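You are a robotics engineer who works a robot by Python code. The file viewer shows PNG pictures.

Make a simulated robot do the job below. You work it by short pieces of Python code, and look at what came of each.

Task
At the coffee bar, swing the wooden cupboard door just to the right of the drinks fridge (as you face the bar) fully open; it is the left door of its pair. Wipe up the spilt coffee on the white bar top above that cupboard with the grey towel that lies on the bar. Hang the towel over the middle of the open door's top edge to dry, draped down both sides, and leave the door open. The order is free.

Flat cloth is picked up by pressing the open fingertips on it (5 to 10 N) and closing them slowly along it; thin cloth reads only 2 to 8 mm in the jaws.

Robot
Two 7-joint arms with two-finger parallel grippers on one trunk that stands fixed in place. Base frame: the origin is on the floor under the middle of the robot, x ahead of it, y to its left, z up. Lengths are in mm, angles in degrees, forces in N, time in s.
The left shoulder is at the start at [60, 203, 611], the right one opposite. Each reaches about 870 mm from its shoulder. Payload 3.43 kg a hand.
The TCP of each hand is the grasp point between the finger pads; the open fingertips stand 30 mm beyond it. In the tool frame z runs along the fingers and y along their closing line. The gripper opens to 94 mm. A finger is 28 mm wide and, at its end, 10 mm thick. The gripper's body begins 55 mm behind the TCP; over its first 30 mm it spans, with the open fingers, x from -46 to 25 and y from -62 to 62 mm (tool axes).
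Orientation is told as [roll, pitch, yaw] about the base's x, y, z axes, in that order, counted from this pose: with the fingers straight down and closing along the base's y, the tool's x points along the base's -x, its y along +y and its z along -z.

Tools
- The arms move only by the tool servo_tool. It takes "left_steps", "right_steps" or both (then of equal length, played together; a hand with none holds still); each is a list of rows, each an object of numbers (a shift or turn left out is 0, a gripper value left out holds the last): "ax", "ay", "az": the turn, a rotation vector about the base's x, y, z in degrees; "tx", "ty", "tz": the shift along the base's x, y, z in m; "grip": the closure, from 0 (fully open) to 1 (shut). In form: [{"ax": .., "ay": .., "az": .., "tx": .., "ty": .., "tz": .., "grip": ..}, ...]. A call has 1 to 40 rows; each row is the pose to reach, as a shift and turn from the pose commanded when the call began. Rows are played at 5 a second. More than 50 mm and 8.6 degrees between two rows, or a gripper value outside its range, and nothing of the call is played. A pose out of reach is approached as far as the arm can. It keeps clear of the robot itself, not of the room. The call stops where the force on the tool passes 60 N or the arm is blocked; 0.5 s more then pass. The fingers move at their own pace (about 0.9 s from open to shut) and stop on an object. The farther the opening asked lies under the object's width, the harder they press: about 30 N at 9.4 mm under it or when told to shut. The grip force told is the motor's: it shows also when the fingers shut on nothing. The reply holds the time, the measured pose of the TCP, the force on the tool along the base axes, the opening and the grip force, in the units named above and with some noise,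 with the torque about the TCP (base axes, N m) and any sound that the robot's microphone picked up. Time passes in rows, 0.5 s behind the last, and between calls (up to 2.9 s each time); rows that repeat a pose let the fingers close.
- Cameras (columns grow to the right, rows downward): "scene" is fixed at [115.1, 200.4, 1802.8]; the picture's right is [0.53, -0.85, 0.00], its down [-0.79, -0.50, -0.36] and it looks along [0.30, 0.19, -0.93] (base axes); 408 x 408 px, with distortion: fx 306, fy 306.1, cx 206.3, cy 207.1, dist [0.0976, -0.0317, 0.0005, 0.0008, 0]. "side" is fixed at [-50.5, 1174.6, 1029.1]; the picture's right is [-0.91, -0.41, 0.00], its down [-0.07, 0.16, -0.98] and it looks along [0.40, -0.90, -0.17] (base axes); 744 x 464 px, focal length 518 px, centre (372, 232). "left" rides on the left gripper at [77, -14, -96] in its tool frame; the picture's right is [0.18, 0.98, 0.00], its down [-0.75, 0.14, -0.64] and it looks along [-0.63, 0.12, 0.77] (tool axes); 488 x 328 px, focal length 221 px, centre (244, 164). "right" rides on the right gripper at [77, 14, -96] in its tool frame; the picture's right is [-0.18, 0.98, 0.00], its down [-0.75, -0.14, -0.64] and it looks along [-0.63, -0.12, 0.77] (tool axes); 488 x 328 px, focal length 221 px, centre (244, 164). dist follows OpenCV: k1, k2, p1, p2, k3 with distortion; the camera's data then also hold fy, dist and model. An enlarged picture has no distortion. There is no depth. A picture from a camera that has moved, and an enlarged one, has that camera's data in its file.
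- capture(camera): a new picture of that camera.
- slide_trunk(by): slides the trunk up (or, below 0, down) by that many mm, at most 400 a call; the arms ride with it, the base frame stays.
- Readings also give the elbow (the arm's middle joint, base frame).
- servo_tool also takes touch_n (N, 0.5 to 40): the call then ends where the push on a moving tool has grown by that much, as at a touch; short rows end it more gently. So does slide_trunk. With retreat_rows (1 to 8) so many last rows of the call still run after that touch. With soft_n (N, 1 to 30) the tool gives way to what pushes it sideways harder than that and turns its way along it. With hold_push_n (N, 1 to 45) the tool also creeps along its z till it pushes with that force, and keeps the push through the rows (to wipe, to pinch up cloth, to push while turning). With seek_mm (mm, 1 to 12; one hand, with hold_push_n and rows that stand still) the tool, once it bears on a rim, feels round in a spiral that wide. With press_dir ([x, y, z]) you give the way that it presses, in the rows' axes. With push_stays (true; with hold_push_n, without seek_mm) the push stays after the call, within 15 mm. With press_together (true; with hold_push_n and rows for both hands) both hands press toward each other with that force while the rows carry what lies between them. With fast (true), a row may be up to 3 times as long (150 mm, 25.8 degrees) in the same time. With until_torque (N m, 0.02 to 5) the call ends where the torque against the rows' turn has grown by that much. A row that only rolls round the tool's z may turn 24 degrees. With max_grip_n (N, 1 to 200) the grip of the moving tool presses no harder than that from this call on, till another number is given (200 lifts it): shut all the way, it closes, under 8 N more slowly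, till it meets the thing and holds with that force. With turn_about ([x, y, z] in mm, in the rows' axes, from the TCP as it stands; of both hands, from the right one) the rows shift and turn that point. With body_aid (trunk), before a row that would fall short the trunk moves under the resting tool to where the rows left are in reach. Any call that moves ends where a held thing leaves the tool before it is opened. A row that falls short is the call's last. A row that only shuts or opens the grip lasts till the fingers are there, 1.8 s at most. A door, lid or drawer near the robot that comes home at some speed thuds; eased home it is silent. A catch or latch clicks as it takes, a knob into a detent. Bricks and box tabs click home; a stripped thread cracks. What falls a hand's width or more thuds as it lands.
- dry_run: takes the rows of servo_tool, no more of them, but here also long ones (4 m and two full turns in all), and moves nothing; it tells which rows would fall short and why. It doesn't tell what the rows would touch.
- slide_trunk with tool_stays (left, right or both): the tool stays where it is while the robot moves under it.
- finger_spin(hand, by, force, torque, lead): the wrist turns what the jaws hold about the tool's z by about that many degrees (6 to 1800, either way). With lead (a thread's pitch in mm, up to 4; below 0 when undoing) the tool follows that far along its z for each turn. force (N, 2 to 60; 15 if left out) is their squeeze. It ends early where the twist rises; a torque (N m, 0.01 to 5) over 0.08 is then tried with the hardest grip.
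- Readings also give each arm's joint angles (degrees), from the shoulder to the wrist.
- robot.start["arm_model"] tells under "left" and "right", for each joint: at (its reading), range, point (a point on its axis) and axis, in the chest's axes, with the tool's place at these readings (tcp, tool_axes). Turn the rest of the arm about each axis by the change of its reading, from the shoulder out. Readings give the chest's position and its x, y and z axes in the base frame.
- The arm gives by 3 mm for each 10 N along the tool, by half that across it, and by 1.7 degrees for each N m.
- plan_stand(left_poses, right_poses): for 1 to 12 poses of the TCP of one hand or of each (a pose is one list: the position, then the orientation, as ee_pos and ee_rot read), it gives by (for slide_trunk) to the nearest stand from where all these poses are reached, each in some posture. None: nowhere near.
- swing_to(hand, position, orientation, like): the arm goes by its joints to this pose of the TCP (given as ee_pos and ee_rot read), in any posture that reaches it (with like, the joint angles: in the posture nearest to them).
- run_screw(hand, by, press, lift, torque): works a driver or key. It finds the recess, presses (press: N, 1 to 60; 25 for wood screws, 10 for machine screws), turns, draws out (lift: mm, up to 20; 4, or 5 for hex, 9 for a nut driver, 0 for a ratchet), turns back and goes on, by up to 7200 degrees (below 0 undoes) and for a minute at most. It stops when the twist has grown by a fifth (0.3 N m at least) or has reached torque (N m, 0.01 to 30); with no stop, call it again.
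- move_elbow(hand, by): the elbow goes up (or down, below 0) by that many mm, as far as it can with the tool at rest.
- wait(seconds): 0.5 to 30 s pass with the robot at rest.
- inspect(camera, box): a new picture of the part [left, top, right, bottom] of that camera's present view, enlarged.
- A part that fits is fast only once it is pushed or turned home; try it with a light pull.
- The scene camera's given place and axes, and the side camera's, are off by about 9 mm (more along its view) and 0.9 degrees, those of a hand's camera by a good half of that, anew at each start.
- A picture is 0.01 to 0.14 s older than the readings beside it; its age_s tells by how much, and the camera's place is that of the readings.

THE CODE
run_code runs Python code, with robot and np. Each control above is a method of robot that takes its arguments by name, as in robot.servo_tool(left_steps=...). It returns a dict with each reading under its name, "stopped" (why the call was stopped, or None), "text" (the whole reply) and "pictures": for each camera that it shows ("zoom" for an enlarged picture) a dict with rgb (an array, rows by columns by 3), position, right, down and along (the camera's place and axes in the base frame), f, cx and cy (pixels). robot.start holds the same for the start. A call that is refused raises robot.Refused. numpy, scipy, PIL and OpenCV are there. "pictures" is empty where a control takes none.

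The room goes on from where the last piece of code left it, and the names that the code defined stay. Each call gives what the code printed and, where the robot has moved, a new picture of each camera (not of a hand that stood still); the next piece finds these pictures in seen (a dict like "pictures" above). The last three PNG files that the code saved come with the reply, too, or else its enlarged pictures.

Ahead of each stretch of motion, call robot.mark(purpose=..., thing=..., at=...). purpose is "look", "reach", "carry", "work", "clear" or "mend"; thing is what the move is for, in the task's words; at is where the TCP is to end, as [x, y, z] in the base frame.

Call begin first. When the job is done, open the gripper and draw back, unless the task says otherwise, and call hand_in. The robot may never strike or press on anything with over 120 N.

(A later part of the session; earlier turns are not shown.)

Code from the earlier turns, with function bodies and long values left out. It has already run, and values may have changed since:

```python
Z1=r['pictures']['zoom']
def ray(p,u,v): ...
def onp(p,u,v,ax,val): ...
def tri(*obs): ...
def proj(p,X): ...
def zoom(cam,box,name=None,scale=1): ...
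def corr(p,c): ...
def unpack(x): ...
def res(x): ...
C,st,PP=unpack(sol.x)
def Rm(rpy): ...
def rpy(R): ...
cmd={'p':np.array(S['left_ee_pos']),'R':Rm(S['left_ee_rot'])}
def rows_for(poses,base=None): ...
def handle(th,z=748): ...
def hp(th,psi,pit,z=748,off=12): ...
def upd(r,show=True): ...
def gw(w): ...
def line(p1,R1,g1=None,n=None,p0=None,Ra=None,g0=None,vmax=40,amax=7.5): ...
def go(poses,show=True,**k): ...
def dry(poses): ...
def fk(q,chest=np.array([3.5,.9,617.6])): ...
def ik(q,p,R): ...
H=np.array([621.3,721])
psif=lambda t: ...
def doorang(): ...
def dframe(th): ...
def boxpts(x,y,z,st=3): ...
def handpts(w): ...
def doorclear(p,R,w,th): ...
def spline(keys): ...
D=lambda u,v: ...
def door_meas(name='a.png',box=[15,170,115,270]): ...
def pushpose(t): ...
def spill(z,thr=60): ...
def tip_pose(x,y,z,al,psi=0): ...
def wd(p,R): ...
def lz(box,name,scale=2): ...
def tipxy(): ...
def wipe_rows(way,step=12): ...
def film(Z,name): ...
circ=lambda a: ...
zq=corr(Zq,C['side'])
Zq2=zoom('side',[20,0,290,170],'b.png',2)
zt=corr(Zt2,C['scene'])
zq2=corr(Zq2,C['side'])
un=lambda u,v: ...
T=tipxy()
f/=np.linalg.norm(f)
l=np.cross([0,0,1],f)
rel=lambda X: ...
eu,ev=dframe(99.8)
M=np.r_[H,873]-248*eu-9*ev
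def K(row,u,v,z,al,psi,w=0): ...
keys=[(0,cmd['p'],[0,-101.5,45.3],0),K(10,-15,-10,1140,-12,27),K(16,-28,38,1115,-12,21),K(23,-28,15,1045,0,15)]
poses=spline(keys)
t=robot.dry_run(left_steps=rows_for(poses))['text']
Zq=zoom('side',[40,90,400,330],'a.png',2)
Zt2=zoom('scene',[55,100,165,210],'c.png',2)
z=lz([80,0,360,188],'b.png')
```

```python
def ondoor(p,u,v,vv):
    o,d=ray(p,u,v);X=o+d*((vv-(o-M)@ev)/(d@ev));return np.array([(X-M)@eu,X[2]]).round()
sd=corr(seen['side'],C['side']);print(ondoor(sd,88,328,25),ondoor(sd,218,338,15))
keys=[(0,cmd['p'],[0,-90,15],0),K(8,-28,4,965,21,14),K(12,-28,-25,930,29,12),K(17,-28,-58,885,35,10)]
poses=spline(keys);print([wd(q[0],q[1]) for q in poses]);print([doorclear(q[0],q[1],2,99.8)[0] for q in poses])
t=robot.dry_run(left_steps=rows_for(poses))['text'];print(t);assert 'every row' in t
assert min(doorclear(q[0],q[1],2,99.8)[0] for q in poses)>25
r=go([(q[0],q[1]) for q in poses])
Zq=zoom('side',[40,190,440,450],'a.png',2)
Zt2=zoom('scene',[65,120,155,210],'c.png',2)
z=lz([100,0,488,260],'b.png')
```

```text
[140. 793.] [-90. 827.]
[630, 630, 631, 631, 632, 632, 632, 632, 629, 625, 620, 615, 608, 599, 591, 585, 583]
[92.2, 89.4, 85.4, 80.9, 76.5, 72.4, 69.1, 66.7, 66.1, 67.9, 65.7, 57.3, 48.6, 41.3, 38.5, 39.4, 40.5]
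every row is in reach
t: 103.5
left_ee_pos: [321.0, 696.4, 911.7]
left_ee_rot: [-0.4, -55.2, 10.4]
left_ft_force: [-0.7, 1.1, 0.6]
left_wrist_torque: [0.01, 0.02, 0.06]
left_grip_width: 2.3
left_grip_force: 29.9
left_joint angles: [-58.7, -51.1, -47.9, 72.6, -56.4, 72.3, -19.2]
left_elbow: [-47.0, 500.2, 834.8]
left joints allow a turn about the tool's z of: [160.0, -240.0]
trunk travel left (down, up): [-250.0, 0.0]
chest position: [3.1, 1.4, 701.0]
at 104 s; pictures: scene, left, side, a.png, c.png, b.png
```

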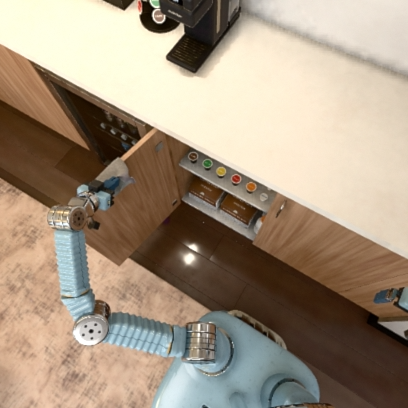

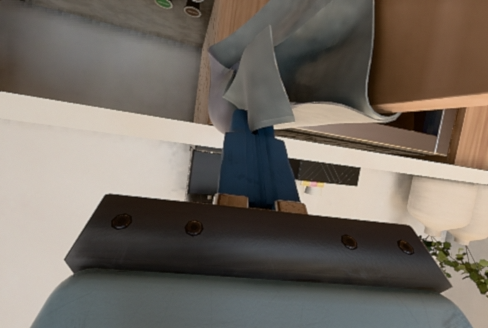

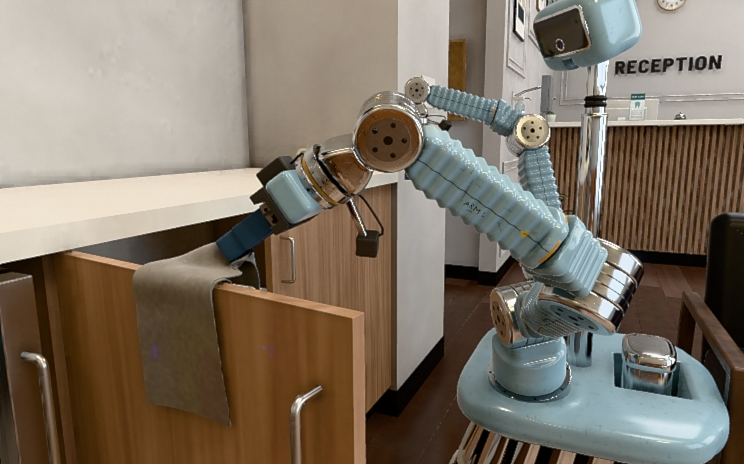

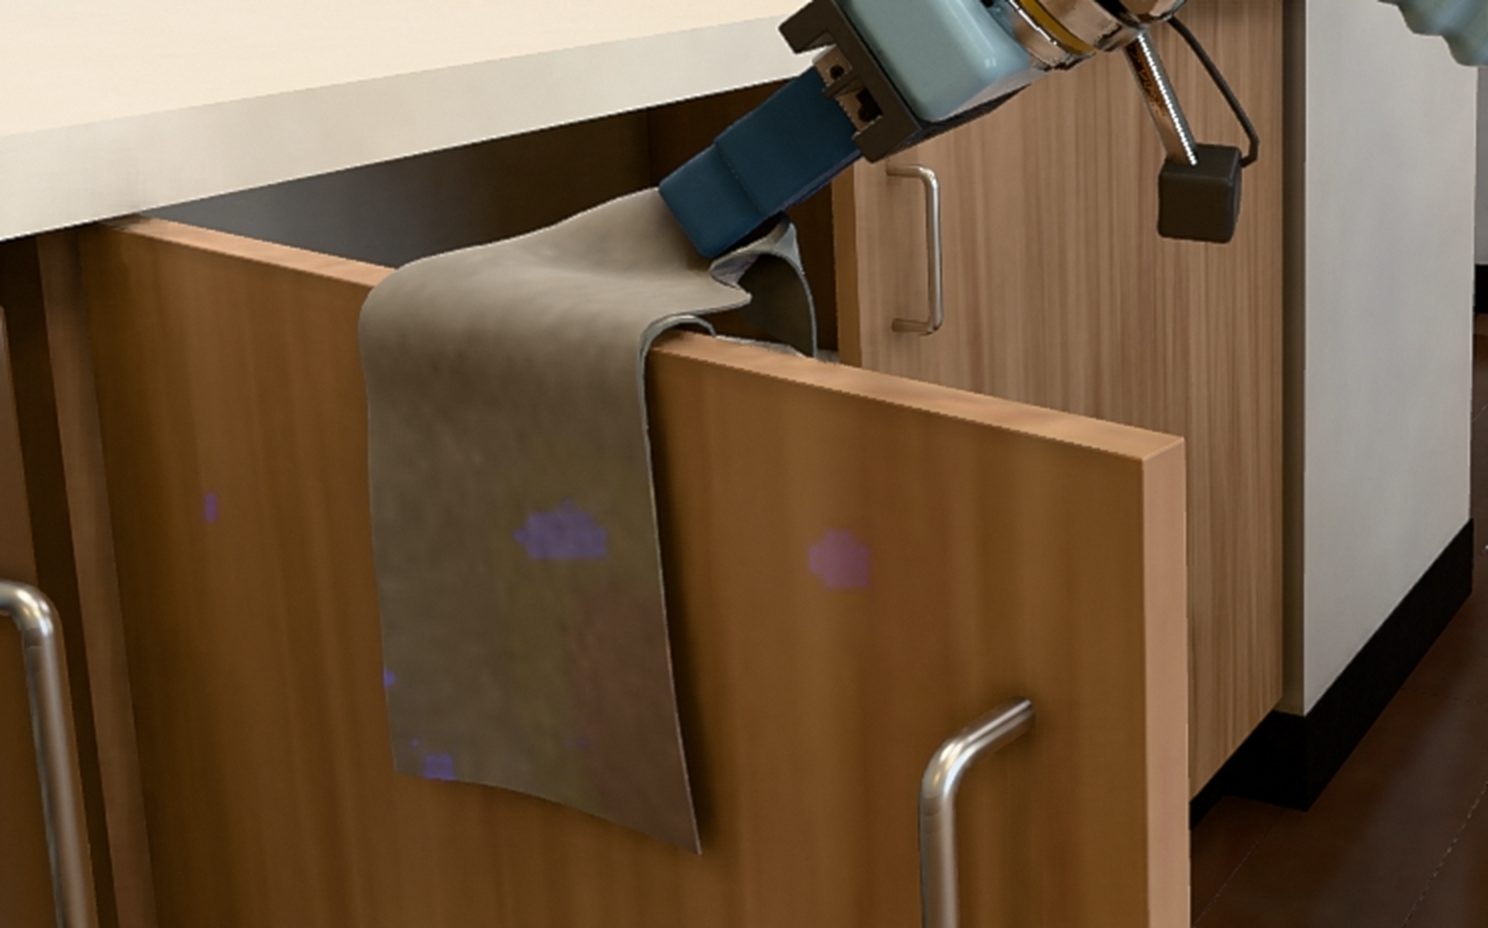

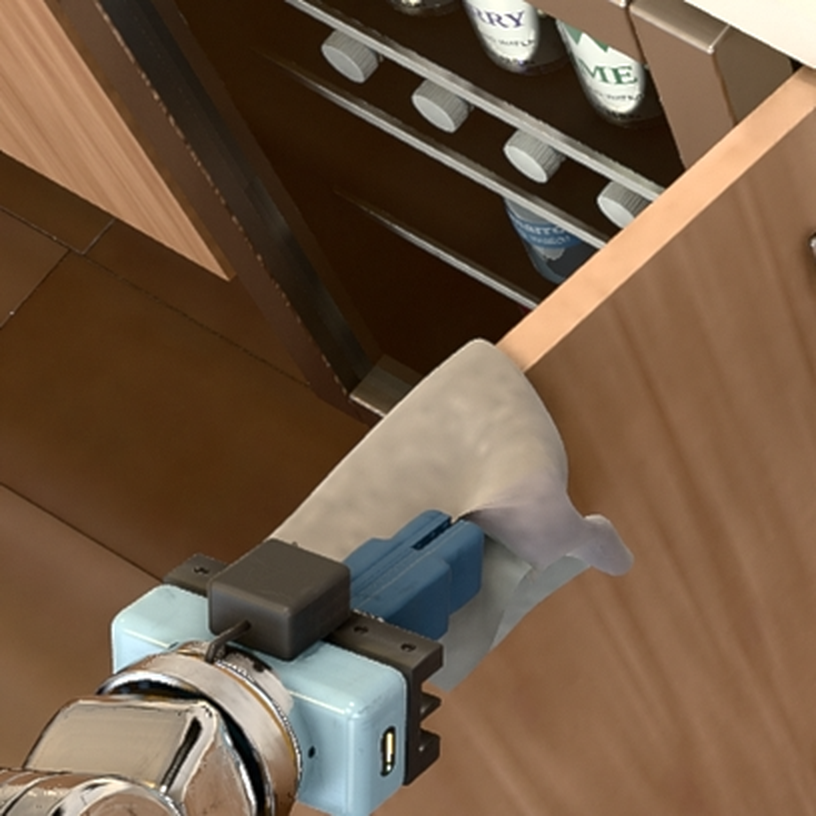

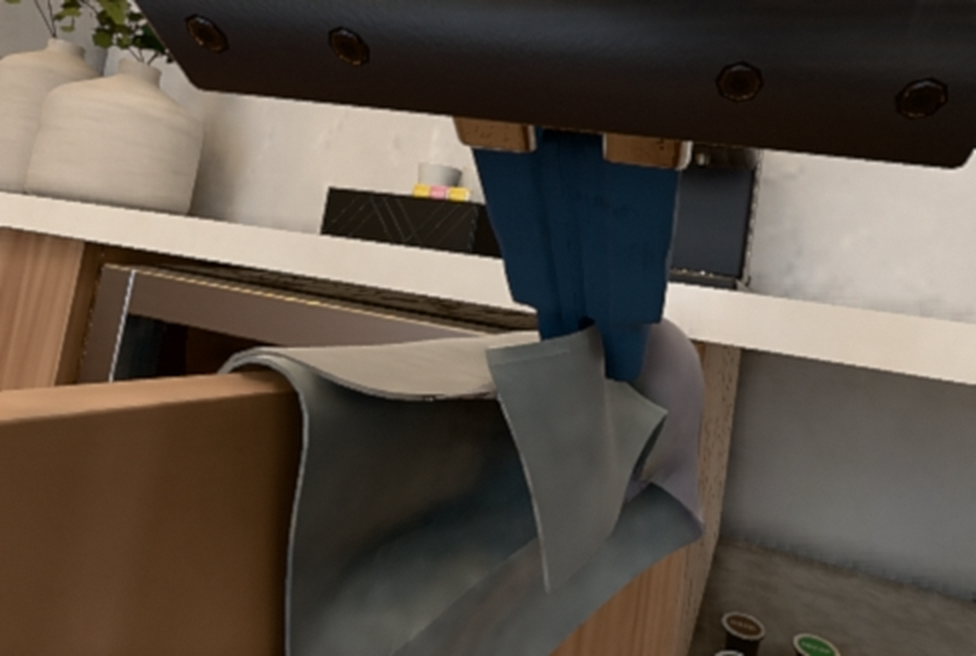

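```python
zq=corr(Zq,C['side']);zt=corr(Zt2,C['scene'])
def door_from_side(zq,u,v):
    o,d=ray(zq,u,v);best=min((abs(np.cross(d[:2],(np.r_[H,873]-495*dframe(t)[0]-o)[:2])),t) for t in np.arange(90,105,.05));return best[1]
print('angle',door_from_side(zq,1143/2,461/2))
for u,v in((397,771),(700,853),(372,290),(650,345),(1143,461)): print(ondoor(zq,u/2,v/2,10))
print('scene far edge',(onp(zt,510/2,358/2,2,877)-M)@eu)
```

```text
angle 99.34999999999947
[ 61. 707.]
[-91. 727.]
[ 51. 874.]
[-82. 877.]
[-251.  877.]
scene far edge 49.852597758092934
at 104 s; pictures: none, as the robot has not moved
```

```python
keys=[(0,cmd['p'],[0,-55,10.3],0),K(3,-25,-65,864,35,14),K(7,-22,-54,836,35,20)]
poses=spline(keys);print([doorclear(q[0],q[1],2,99.3)[0] for q in poses])
keys2=[K(0,-22,-54,836,35,20,2),K(3,-22,-56,837,35,20,36),K(5,-26,-60,843,35,20,42),K(13,-80,-135,925,35,20,60)]
poses2=spline(keys2);cl=[doorclear(q[0],q[1],94*(1-q[2]),99.3)[0] for q in poses2];print(cl)
t=robot.dry_run(left_steps=rows_for(poses+poses2))['text'];print(t);assert 'every row' in t and min(cl)>12
r=go([(q[0],q[1]) for q in poses],show=False);assert r['stopped'] is None
robot.mark(purpose='clear',thing='grey towel',at=[float(v) for v in poses2[-1][0]])
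r=go(poses2)
Zq=zoom('side',[40,190,440,450],'a.png',2)
Zt2=zoom('scene',[65,120,165,220],'c.png',2)
z=lz([100,0,488,260],'b.png')
```

```text
[40.6, 40.9, 39.5, 35.3, 30.8, 26.9, 25.2]
[22.1, 16.1, 12.4, 12.4, 13.7, 17.9, 28.1, 42.6, 58.5, 74.3, 88.4, 98.6, 102.4]
every row is in reach
t: 111.6
left_ee_pos: [257.6, 627.9, 953.7]
left_ee_rot: [-0.4, -54.9, 20.8]
left_ft_force: [-0.2, 0.4, 0.2]
left_wrist_torque: [0.01, 0.0, 0.02]
left_grip_width: 59.5
left_grip_force: 0.1
left_joint angles: [-39.1, -50.7, -32.6, 88.8, -56.6, 71.1, -1.9]
left_elbow: [-116.3, 449.5, 862.9]
left joints allow a turn about the tool's z of: [170.0, -230.0]
trunk travel left (down, up): [-250.0, 0.0]
chest position: [3.0, 1.2, 700.5]
at 112 s; pictures: scene, left, side, a.png, c.png, b.png
```

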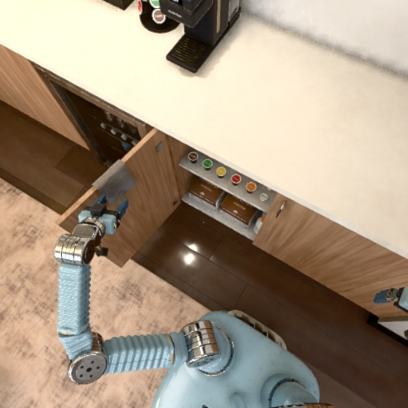

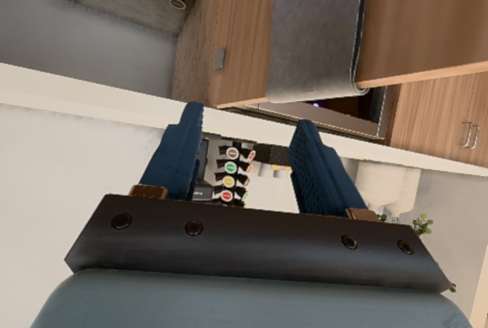

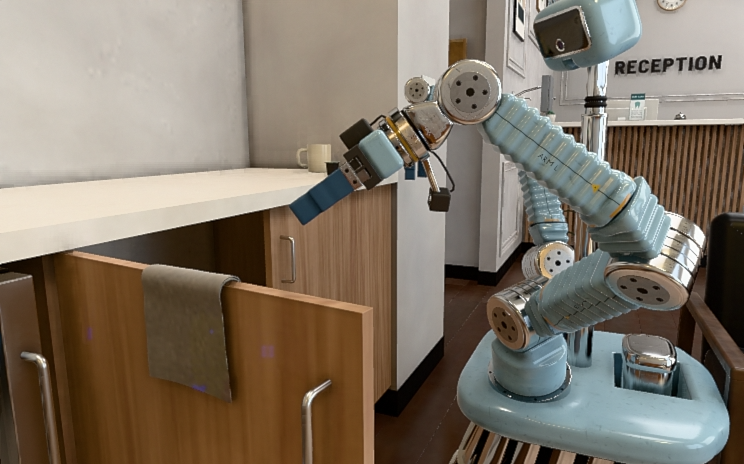

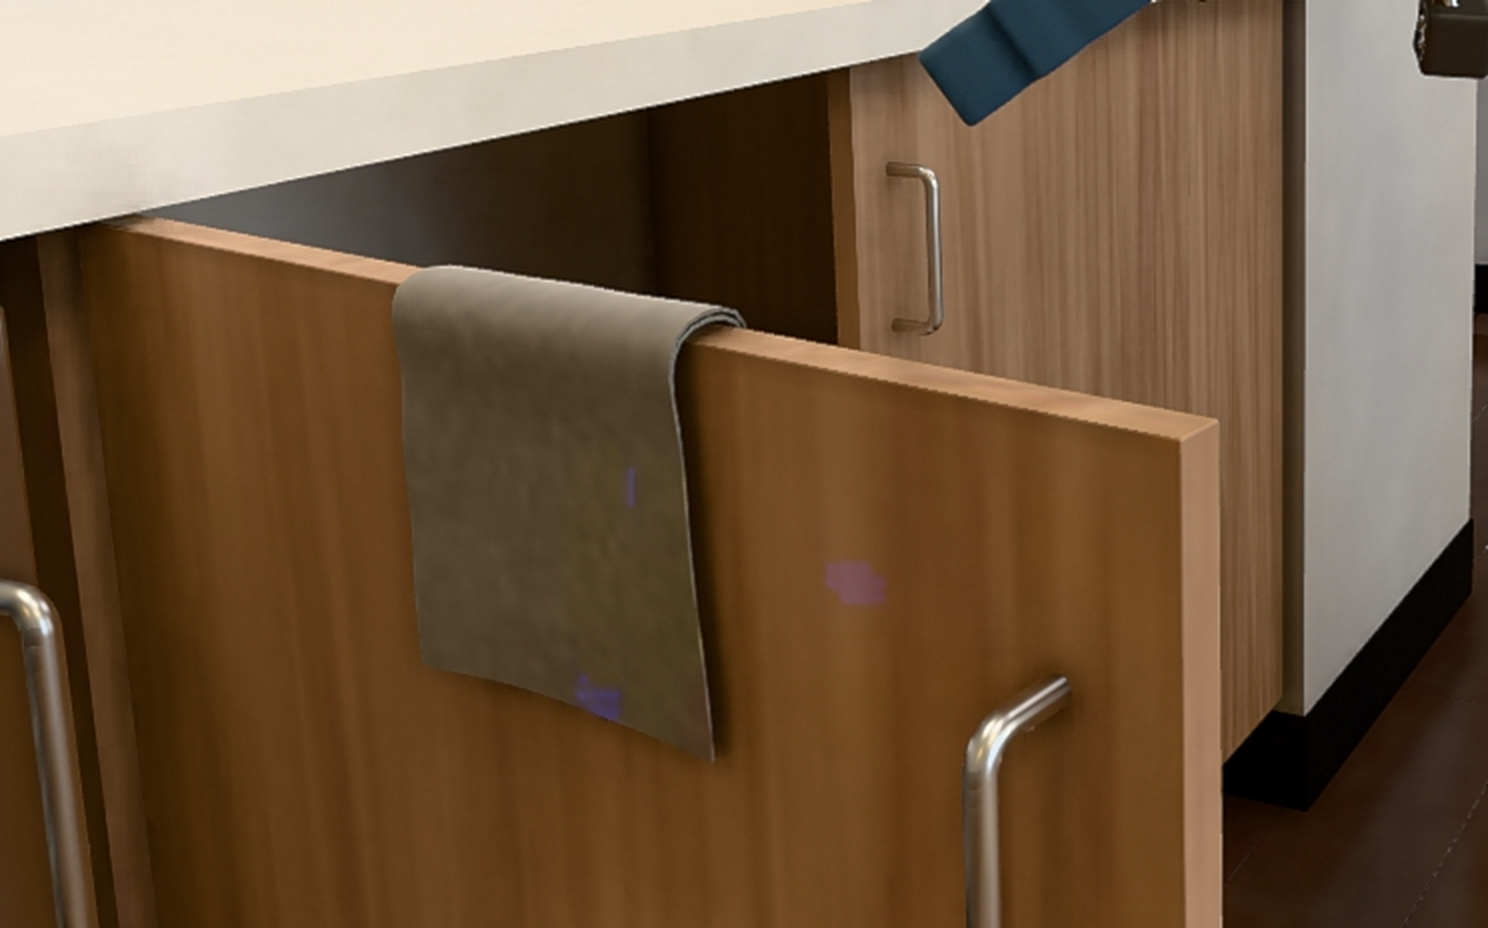

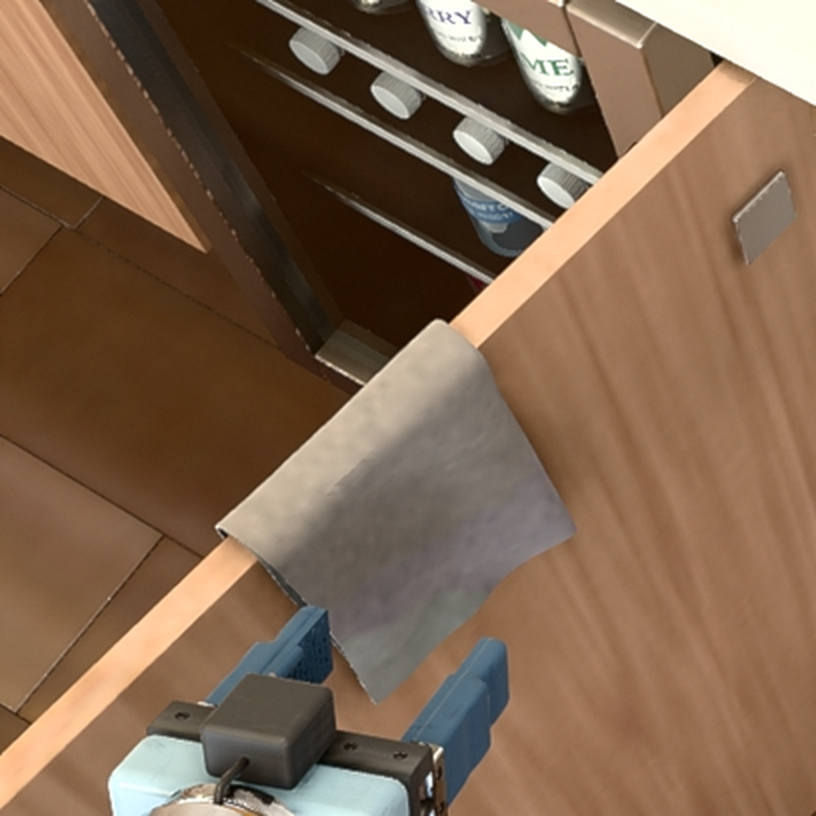

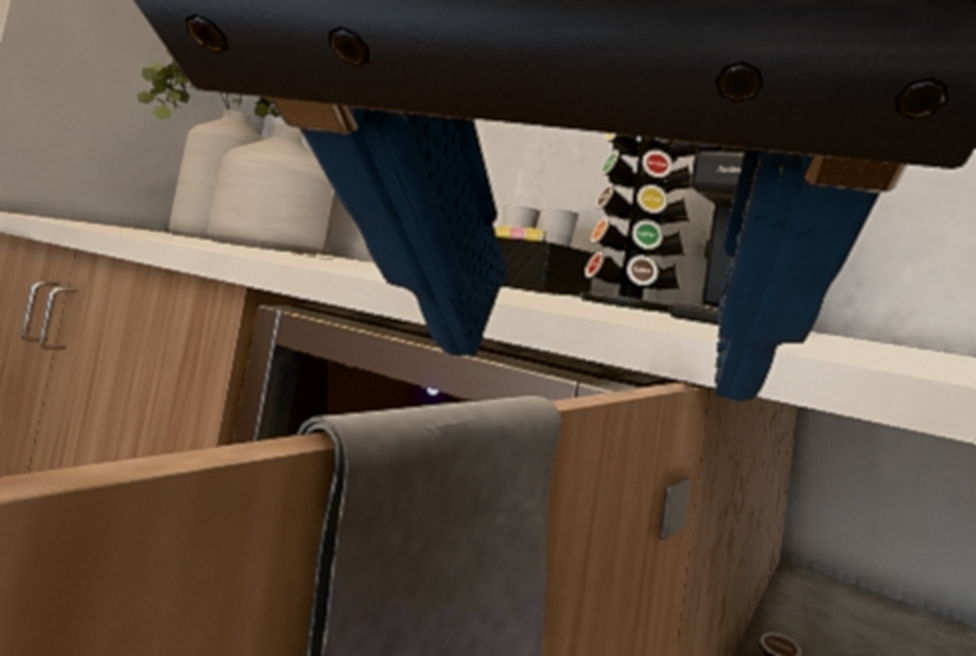

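```python
zq=corr(Zq,C['side']);th=door_from_side(zq,1181/2,441/2);print('angle',th)
keys=[(0,cmd['p'],[0,-55,20.8],60),K(10,-180,-47,825,30,66,60)]
poses=spline(keys);cl=[doorclear(q[0],q[1],60,th)[0] for q in poses];print(cl)
t=robot.dry_run(left_steps=rows_for(poses))['text'];print(t);assert 'every row' in t and min(cl)>3
robot.mark(purpose='mend',thing='cupboard door',at=[float(v) for v in poses[-1][0]+ev*24])
r=go([(q[0],q[1]) for q in poses],show=False);assert r['stopped'] is None
r=upd(robot.servo_tool(left_steps=[dict(tx=float(ev[0]*.004*i),ty=float(ev[1]*.004*i)) for i in range(1,14)],touch_n=7))
print([(t,doorclear(cmd['p'],cmd['R'],60,t)[0]) for t in(99,99.5,100,100.5,101,102,103)])
Zq=zoom('side',[40,190,440,450],'a.png',2)
```

```text
angle 97.49999999999957
[90.9, 81.8, 68.9, 54.1, 38.0, 21.9, 9.6, 2.4, 0.0, 0.0]
every row is in reach
Traceback (most recent call last):
  File "code34", line 5, in <module>
    t=robot.dry_run(left_steps=rows_for(poses))['text'];print(t);assert 'every row' in t and min(cl)>3
                                                                        ^^^^^^^^^^^^^^^^^^^^^^^^^^^^^^
AssertionError
at 112 s; pictures: scene, side
```

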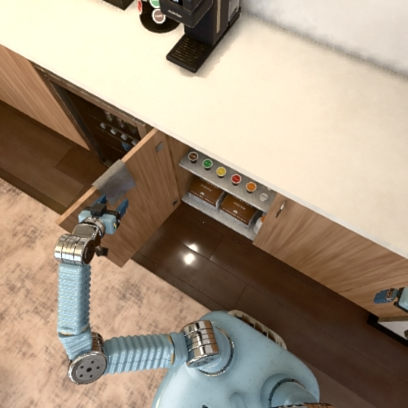

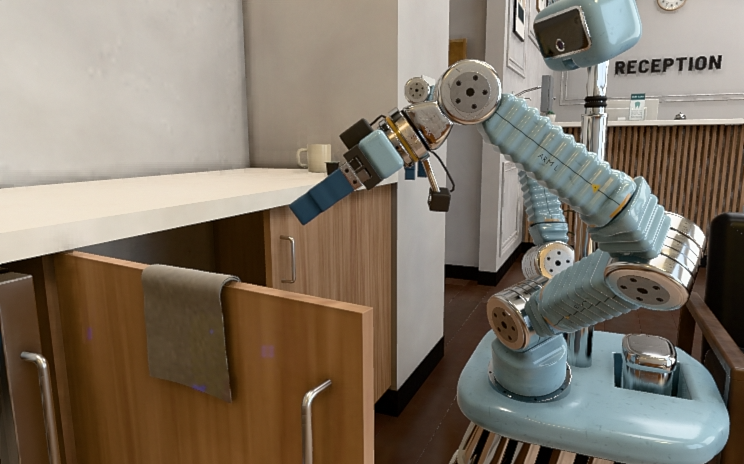

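```python
keys=[(0,cmd['p'],[0,-55,20.8],60),K(10,-180,-60,825,30,66,60)]
poses=spline(keys);cl=[doorclear(q[0],q[1],60,th)[0] for q in poses];print(cl)
t=robot.dry_run(left_steps=rows_for(poses))['text'];print(t);assert 'every row' in t and min(cl)>3
robot.mark(purpose='mend',thing='cupboard door',at=[float(v) for v in poses[-1][0]+ev*28])
r=go([(q[0],q[1]) for q in poses],show=False);assert r['stopped'] is None
r=upd(robot.servo_tool(left_steps=[dict(tx=float(ev[0]*.004*i),ty=float(ev[1]*.004*i)) for i in range(1,15)],touch_n=7))
print([(t,doorclear(cmd['p'],cmd['R'],60,t)[0]) for t in(99,99.5,100,100.5,101,102,103)])
Zq=zoom('side',[40,190,440,450],'a.png',2)
```

```text
[91.2, 83.0, 71.5, 58.3, 43.8, 29.5, 19.8, 14.0, 10.3, 9.0]
every row is in reach
t: 116.3
left_ee_pos: [184.1, 738.6, 852.0]
left_ee_rot: [0.4, -59.9, 65.5]
left_ft_force: [-0.3, -0.6, -1.2]
left_wrist_torque: [0.0, 0.01, 0.06]
left_grip_width: 59.5
left_grip_force: 0.0
left_joint angles: [-18.3, -44.8, -48.8, 106.6, -92.0, 46.3, 49.8]
left_elbow: [-144.8, 383.2, 907.8]
left joints allow a turn about the tool's z of: [220.0, -120.0]
trunk travel left (down, up): [-250.0, 0.0]
chest position: [2.9, 1.1, 700.7]
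stopped in row 9 (left hand): the force on the tool changed by as much as was asked; the commanded pose now lies on the row's line, as far along as the tool got
[(99, 0.0), (99.5, 0.0), (100, 0.0), (100.5, 2.9), (101, 6.9), (102, 15.0), (103, 23.1)]
at 116 s; pictures: scene, left, side, a.png
```

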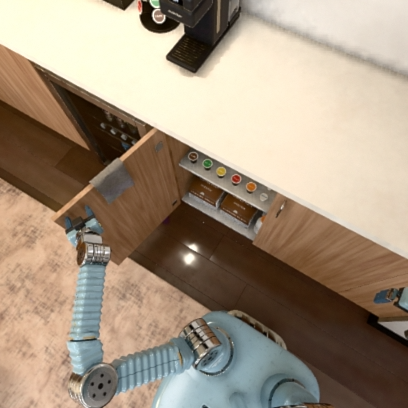

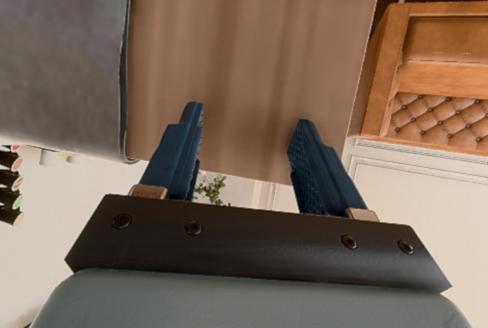

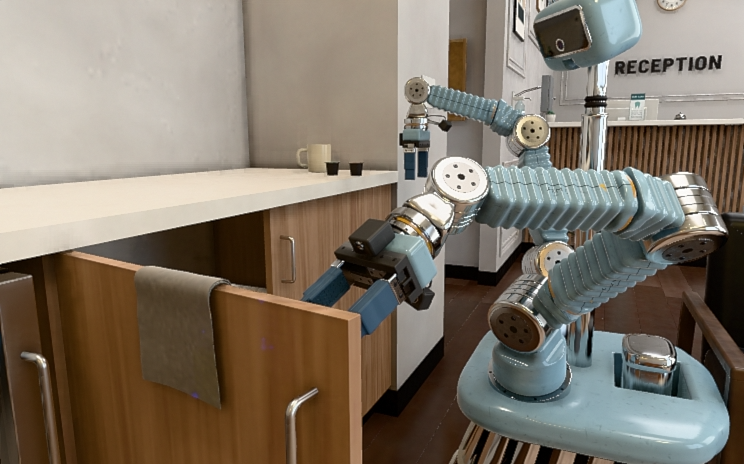

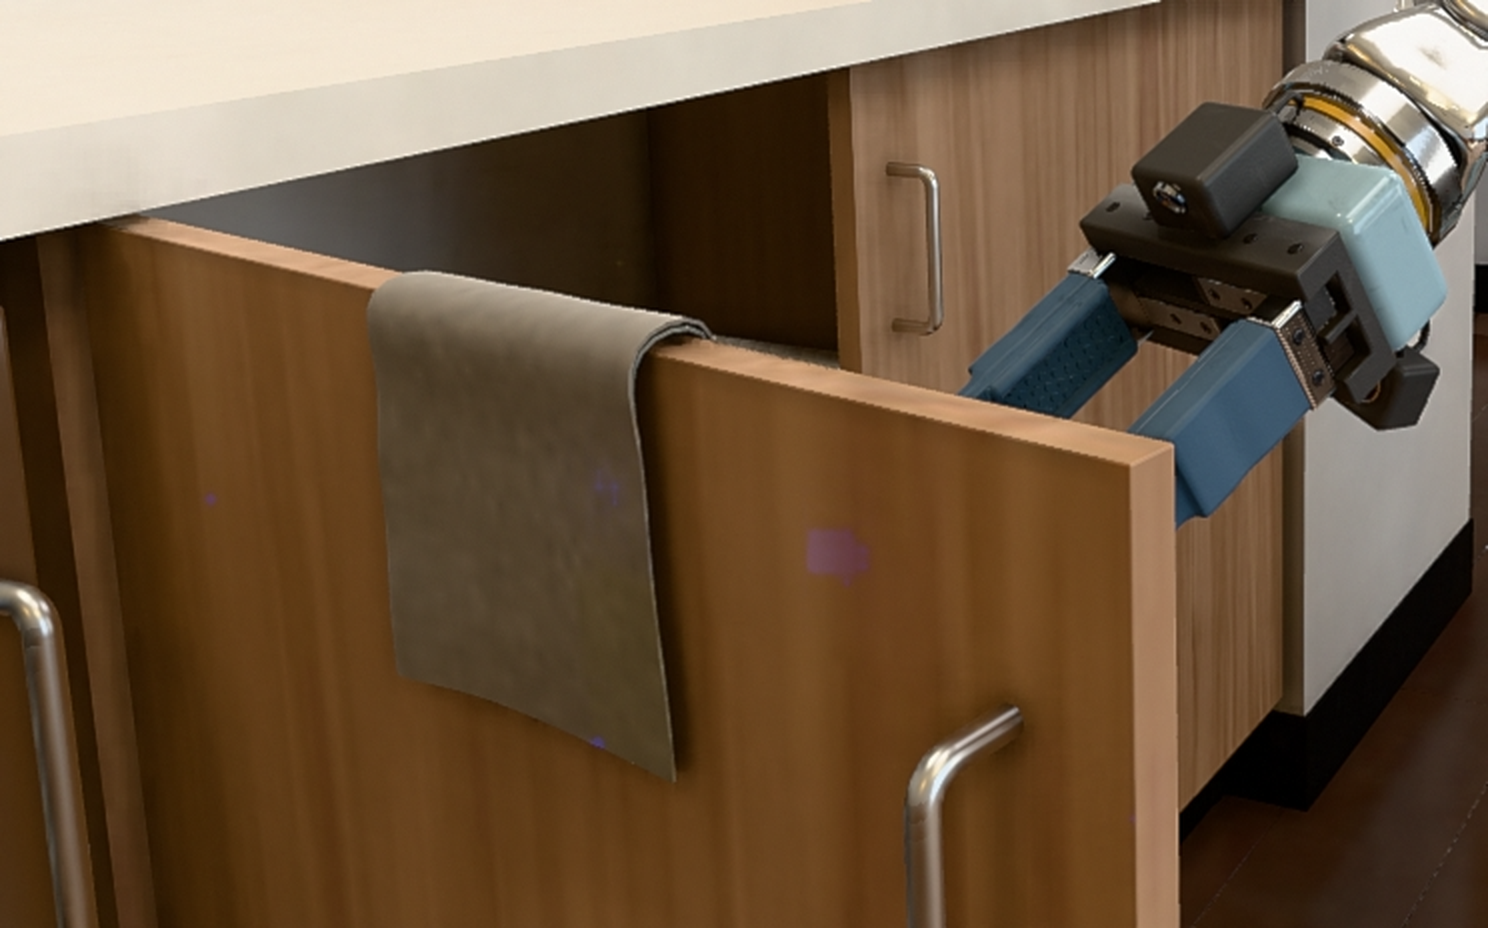

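```python
keys=[(0,cmd['p'],[0,-60,65.5],60),(4,cmd['p']+[3,-50,12],[0,-58,60],70),(15,[330,470,940],[0,-45,22],94)]
poses=spline(keys);print([doorclear(q[0],q[1],94*(1-q[2]),100)[0] for q in poses])
t=robot.dry_run(left_steps=rows_for(poses))['text'];print(t);assert 'every row' in t
robot.mark(purpose='clear',thing='cupboard door',at=[330.,470.,940.])
r=go(poses)
Zq=zoom('side',[40,190,440,450],'a.png',2)
Zt2=zoom('scene',[45,115,195,265],'b.png',2)
Zt3=zoom('scene',[170,80,350,260],'c.png',2)
```

```text
[3.1, 14.4, 28.8, 43.0, 57.7, 75.0, 94.4, 115.4, 137.0, 158.3, 178.2, 195.7, 209.6, 218.7, 222.0]
every row is in reach
t: 119.8
left_ee_pos: [332.8, 470.4, 939.1]
left_ee_rot: [0.2, -45.3, 21.8]
left_ft_force: [-0.3, -0.2, -1.3]
left_wrist_torque: [-0.02, 0.02, 0.02]
left_grip_width: 91.5
left_grip_force: 0.1
left_joint angles: [-30.5, -37.9, -20.7, 105.4, -52.5, 69.9, 23.3]
left_elbow: [-89.5, 401.1, 931.9]
left joints allow a turn about the tool's z of: [210.0, -240.0]
trunk travel left (down, up): [-250.0, 0.0]
chest position: [3.1, 1.1, 700.2]
at 120 s; pictures: scene, left, side, a.png, b.png, c.png
```

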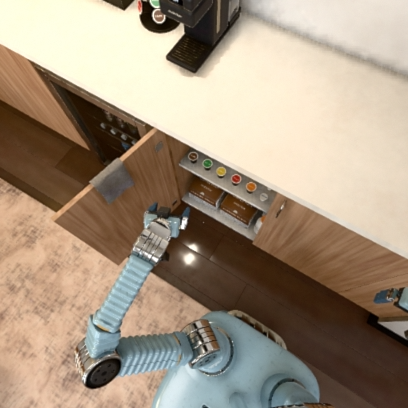

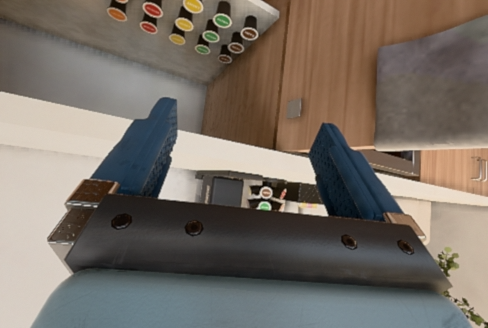

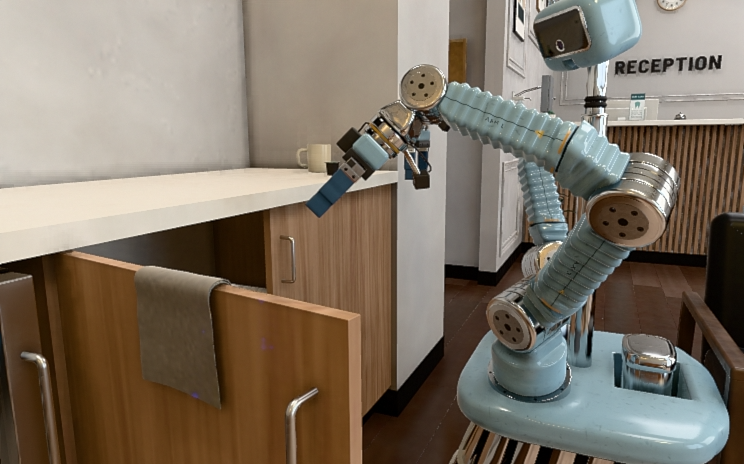

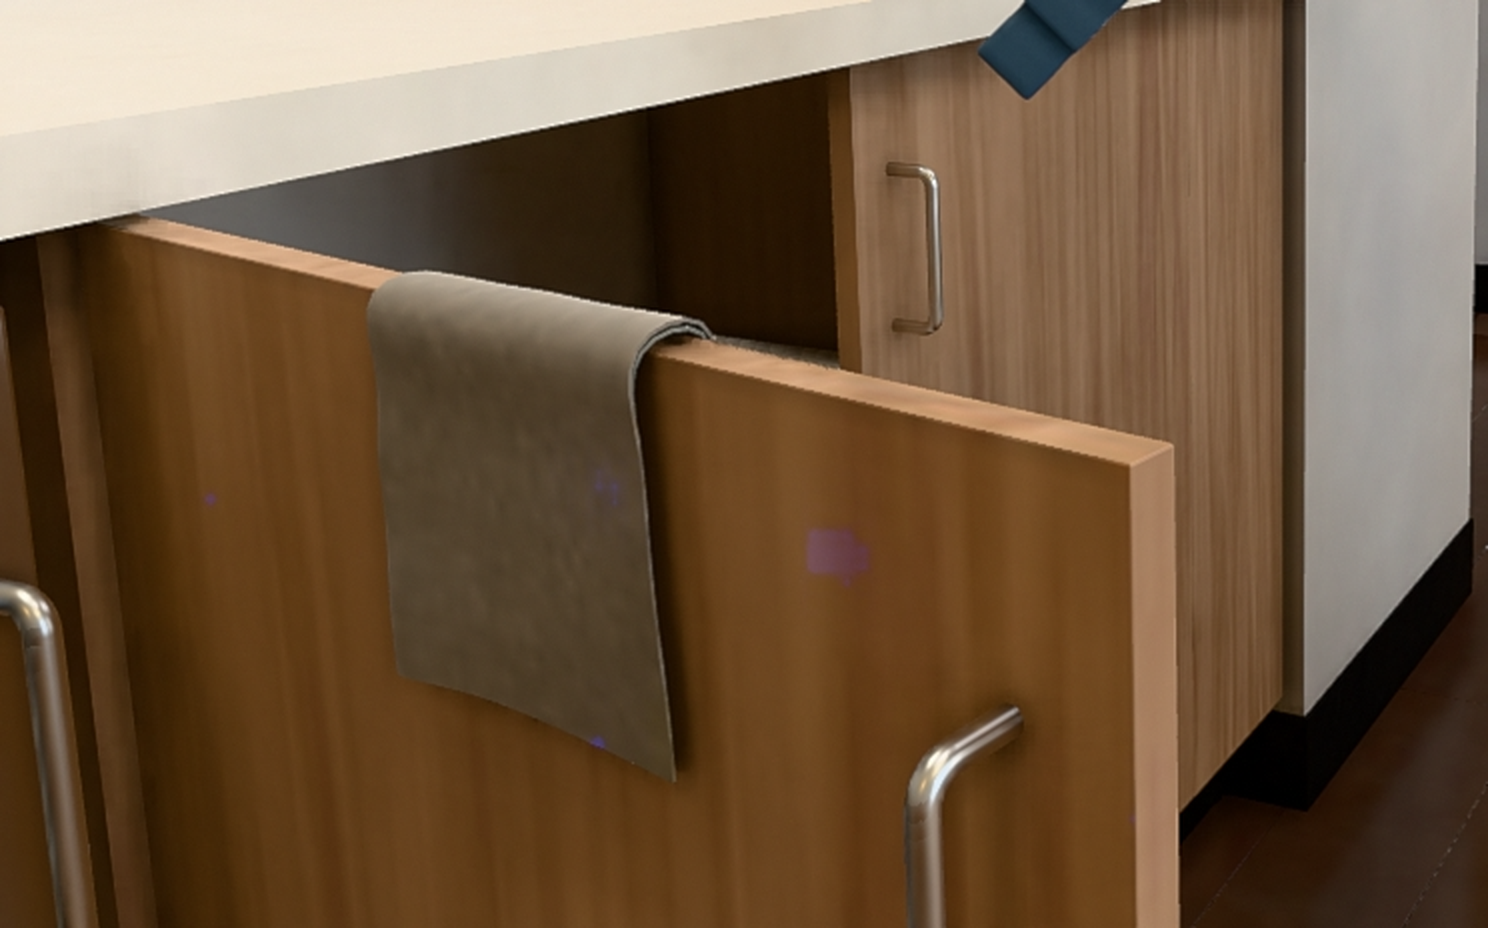

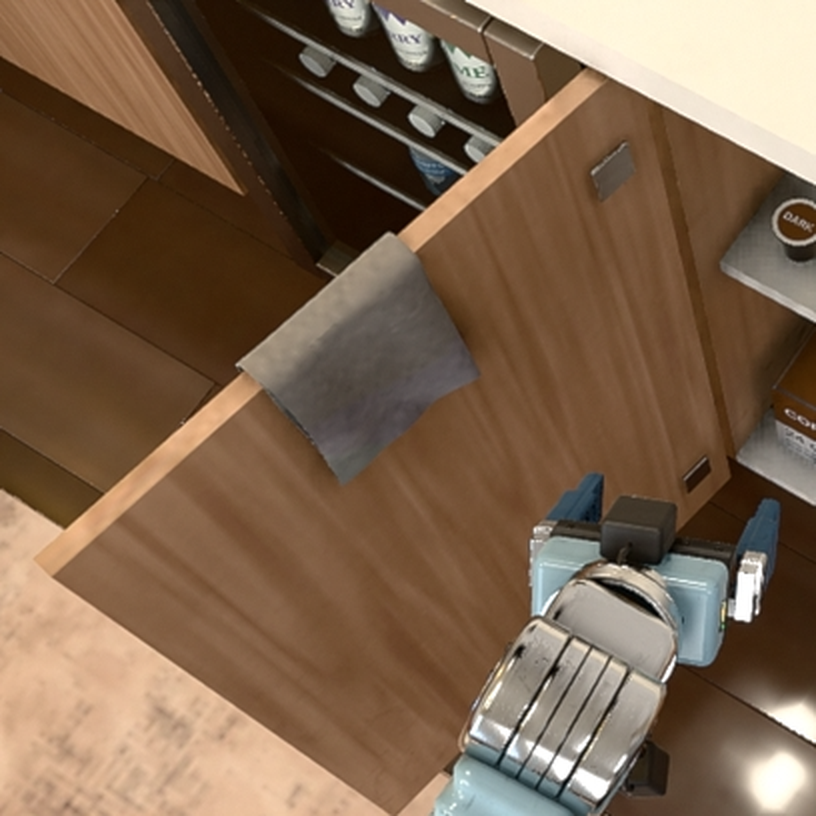

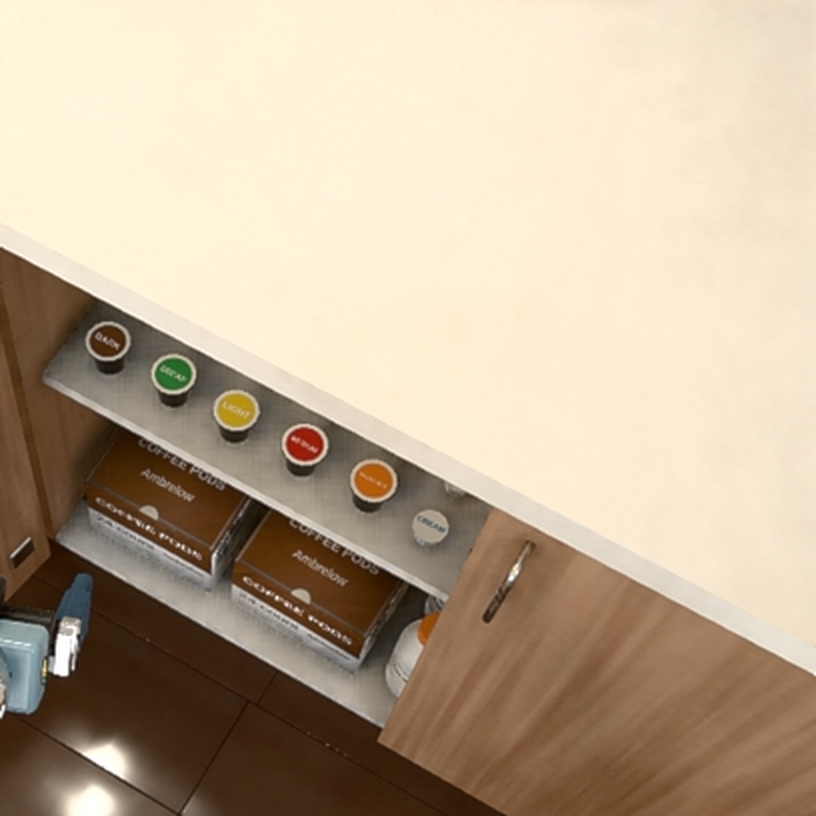

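```python
zq=corr(Zq,C['side']);zt=corr(Zt2,C['scene'])
print('angle',door_from_side(zq,1131/2,466/2))
print('outer',[ondoor(zq,u/2,v/2,12) for u,v in((399,674),(675,781),(374,292),(648,350))])
print('inner',[ondoor(zt,u/2,v/2,-14) for u,v in((343,486),(480,377),(415,252),(262,388))])
film(Z1,'a.png');film(zoom('scene',[200,90,360,250]),'b.png')
```

```text
angle 99.84999999999944
outer [array([ 52., 745.]), array([-84., 749.]), array([ 47., 875.]), array([-84., 877.])]
inner [array([-82., 720.]), array([ 45., 699.]), array([ 45., 882.]), array([-83., 883.])]
     [500, 480, 460, 440, 420, 400, 380, 360, 340]
780 [841 834 838 835 836 830 833 847 839]
760 [835 838 843 845 837 846 837 829 830]
740 [837 837 837 278  55 592 829 837 830]
720 [843 837 836  17  16  26 173 831 838]
700 [845 846 279  24  46  22  20 834 821]
680 [845 842 414  31  56  34 165 826 819]
660 [843 838 836 420  18  11 739 825 825]
640 [839 836 836 825 748 821 820 827 826]
620 [837 833 836 826 824 820 822 820 818]
     [500, 480, 460, 440, 420, 400, 380, 360, 340]
780 [852 847 848 843 846 840 848 853 846]
760 [849 849 854 856 845 855 851 841 838]
740 [849 852 848 849 840 848 845 846 840]
720 [851 850 846 850 843 847 847 841 849]
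700 [849 854 847 853 845 843 839 844 835]
680 [850 848 848 848 845 842 833 834 838]
660 [853 844 843 839 847 834 839 831 836]
640 [851 842 845 836 841 833 829 833 834]
620 [846 845 847 841 836 838 832 830 834]
at 120 s; pictures: a.png, b.png
```

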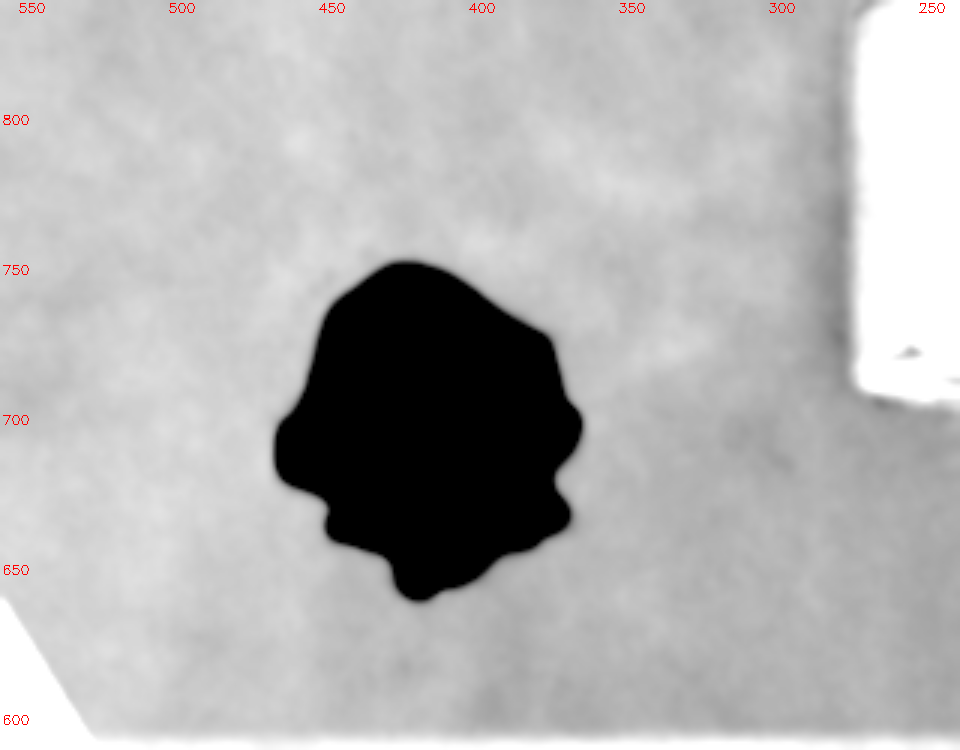

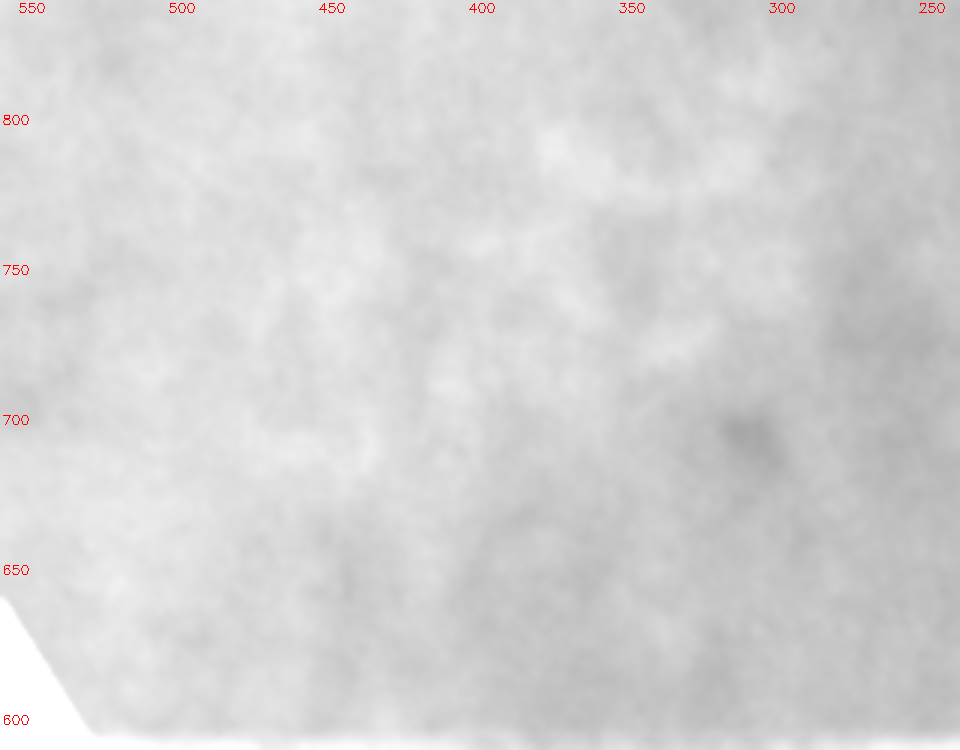

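Request:
hand_in()

```text
Handed in.
```

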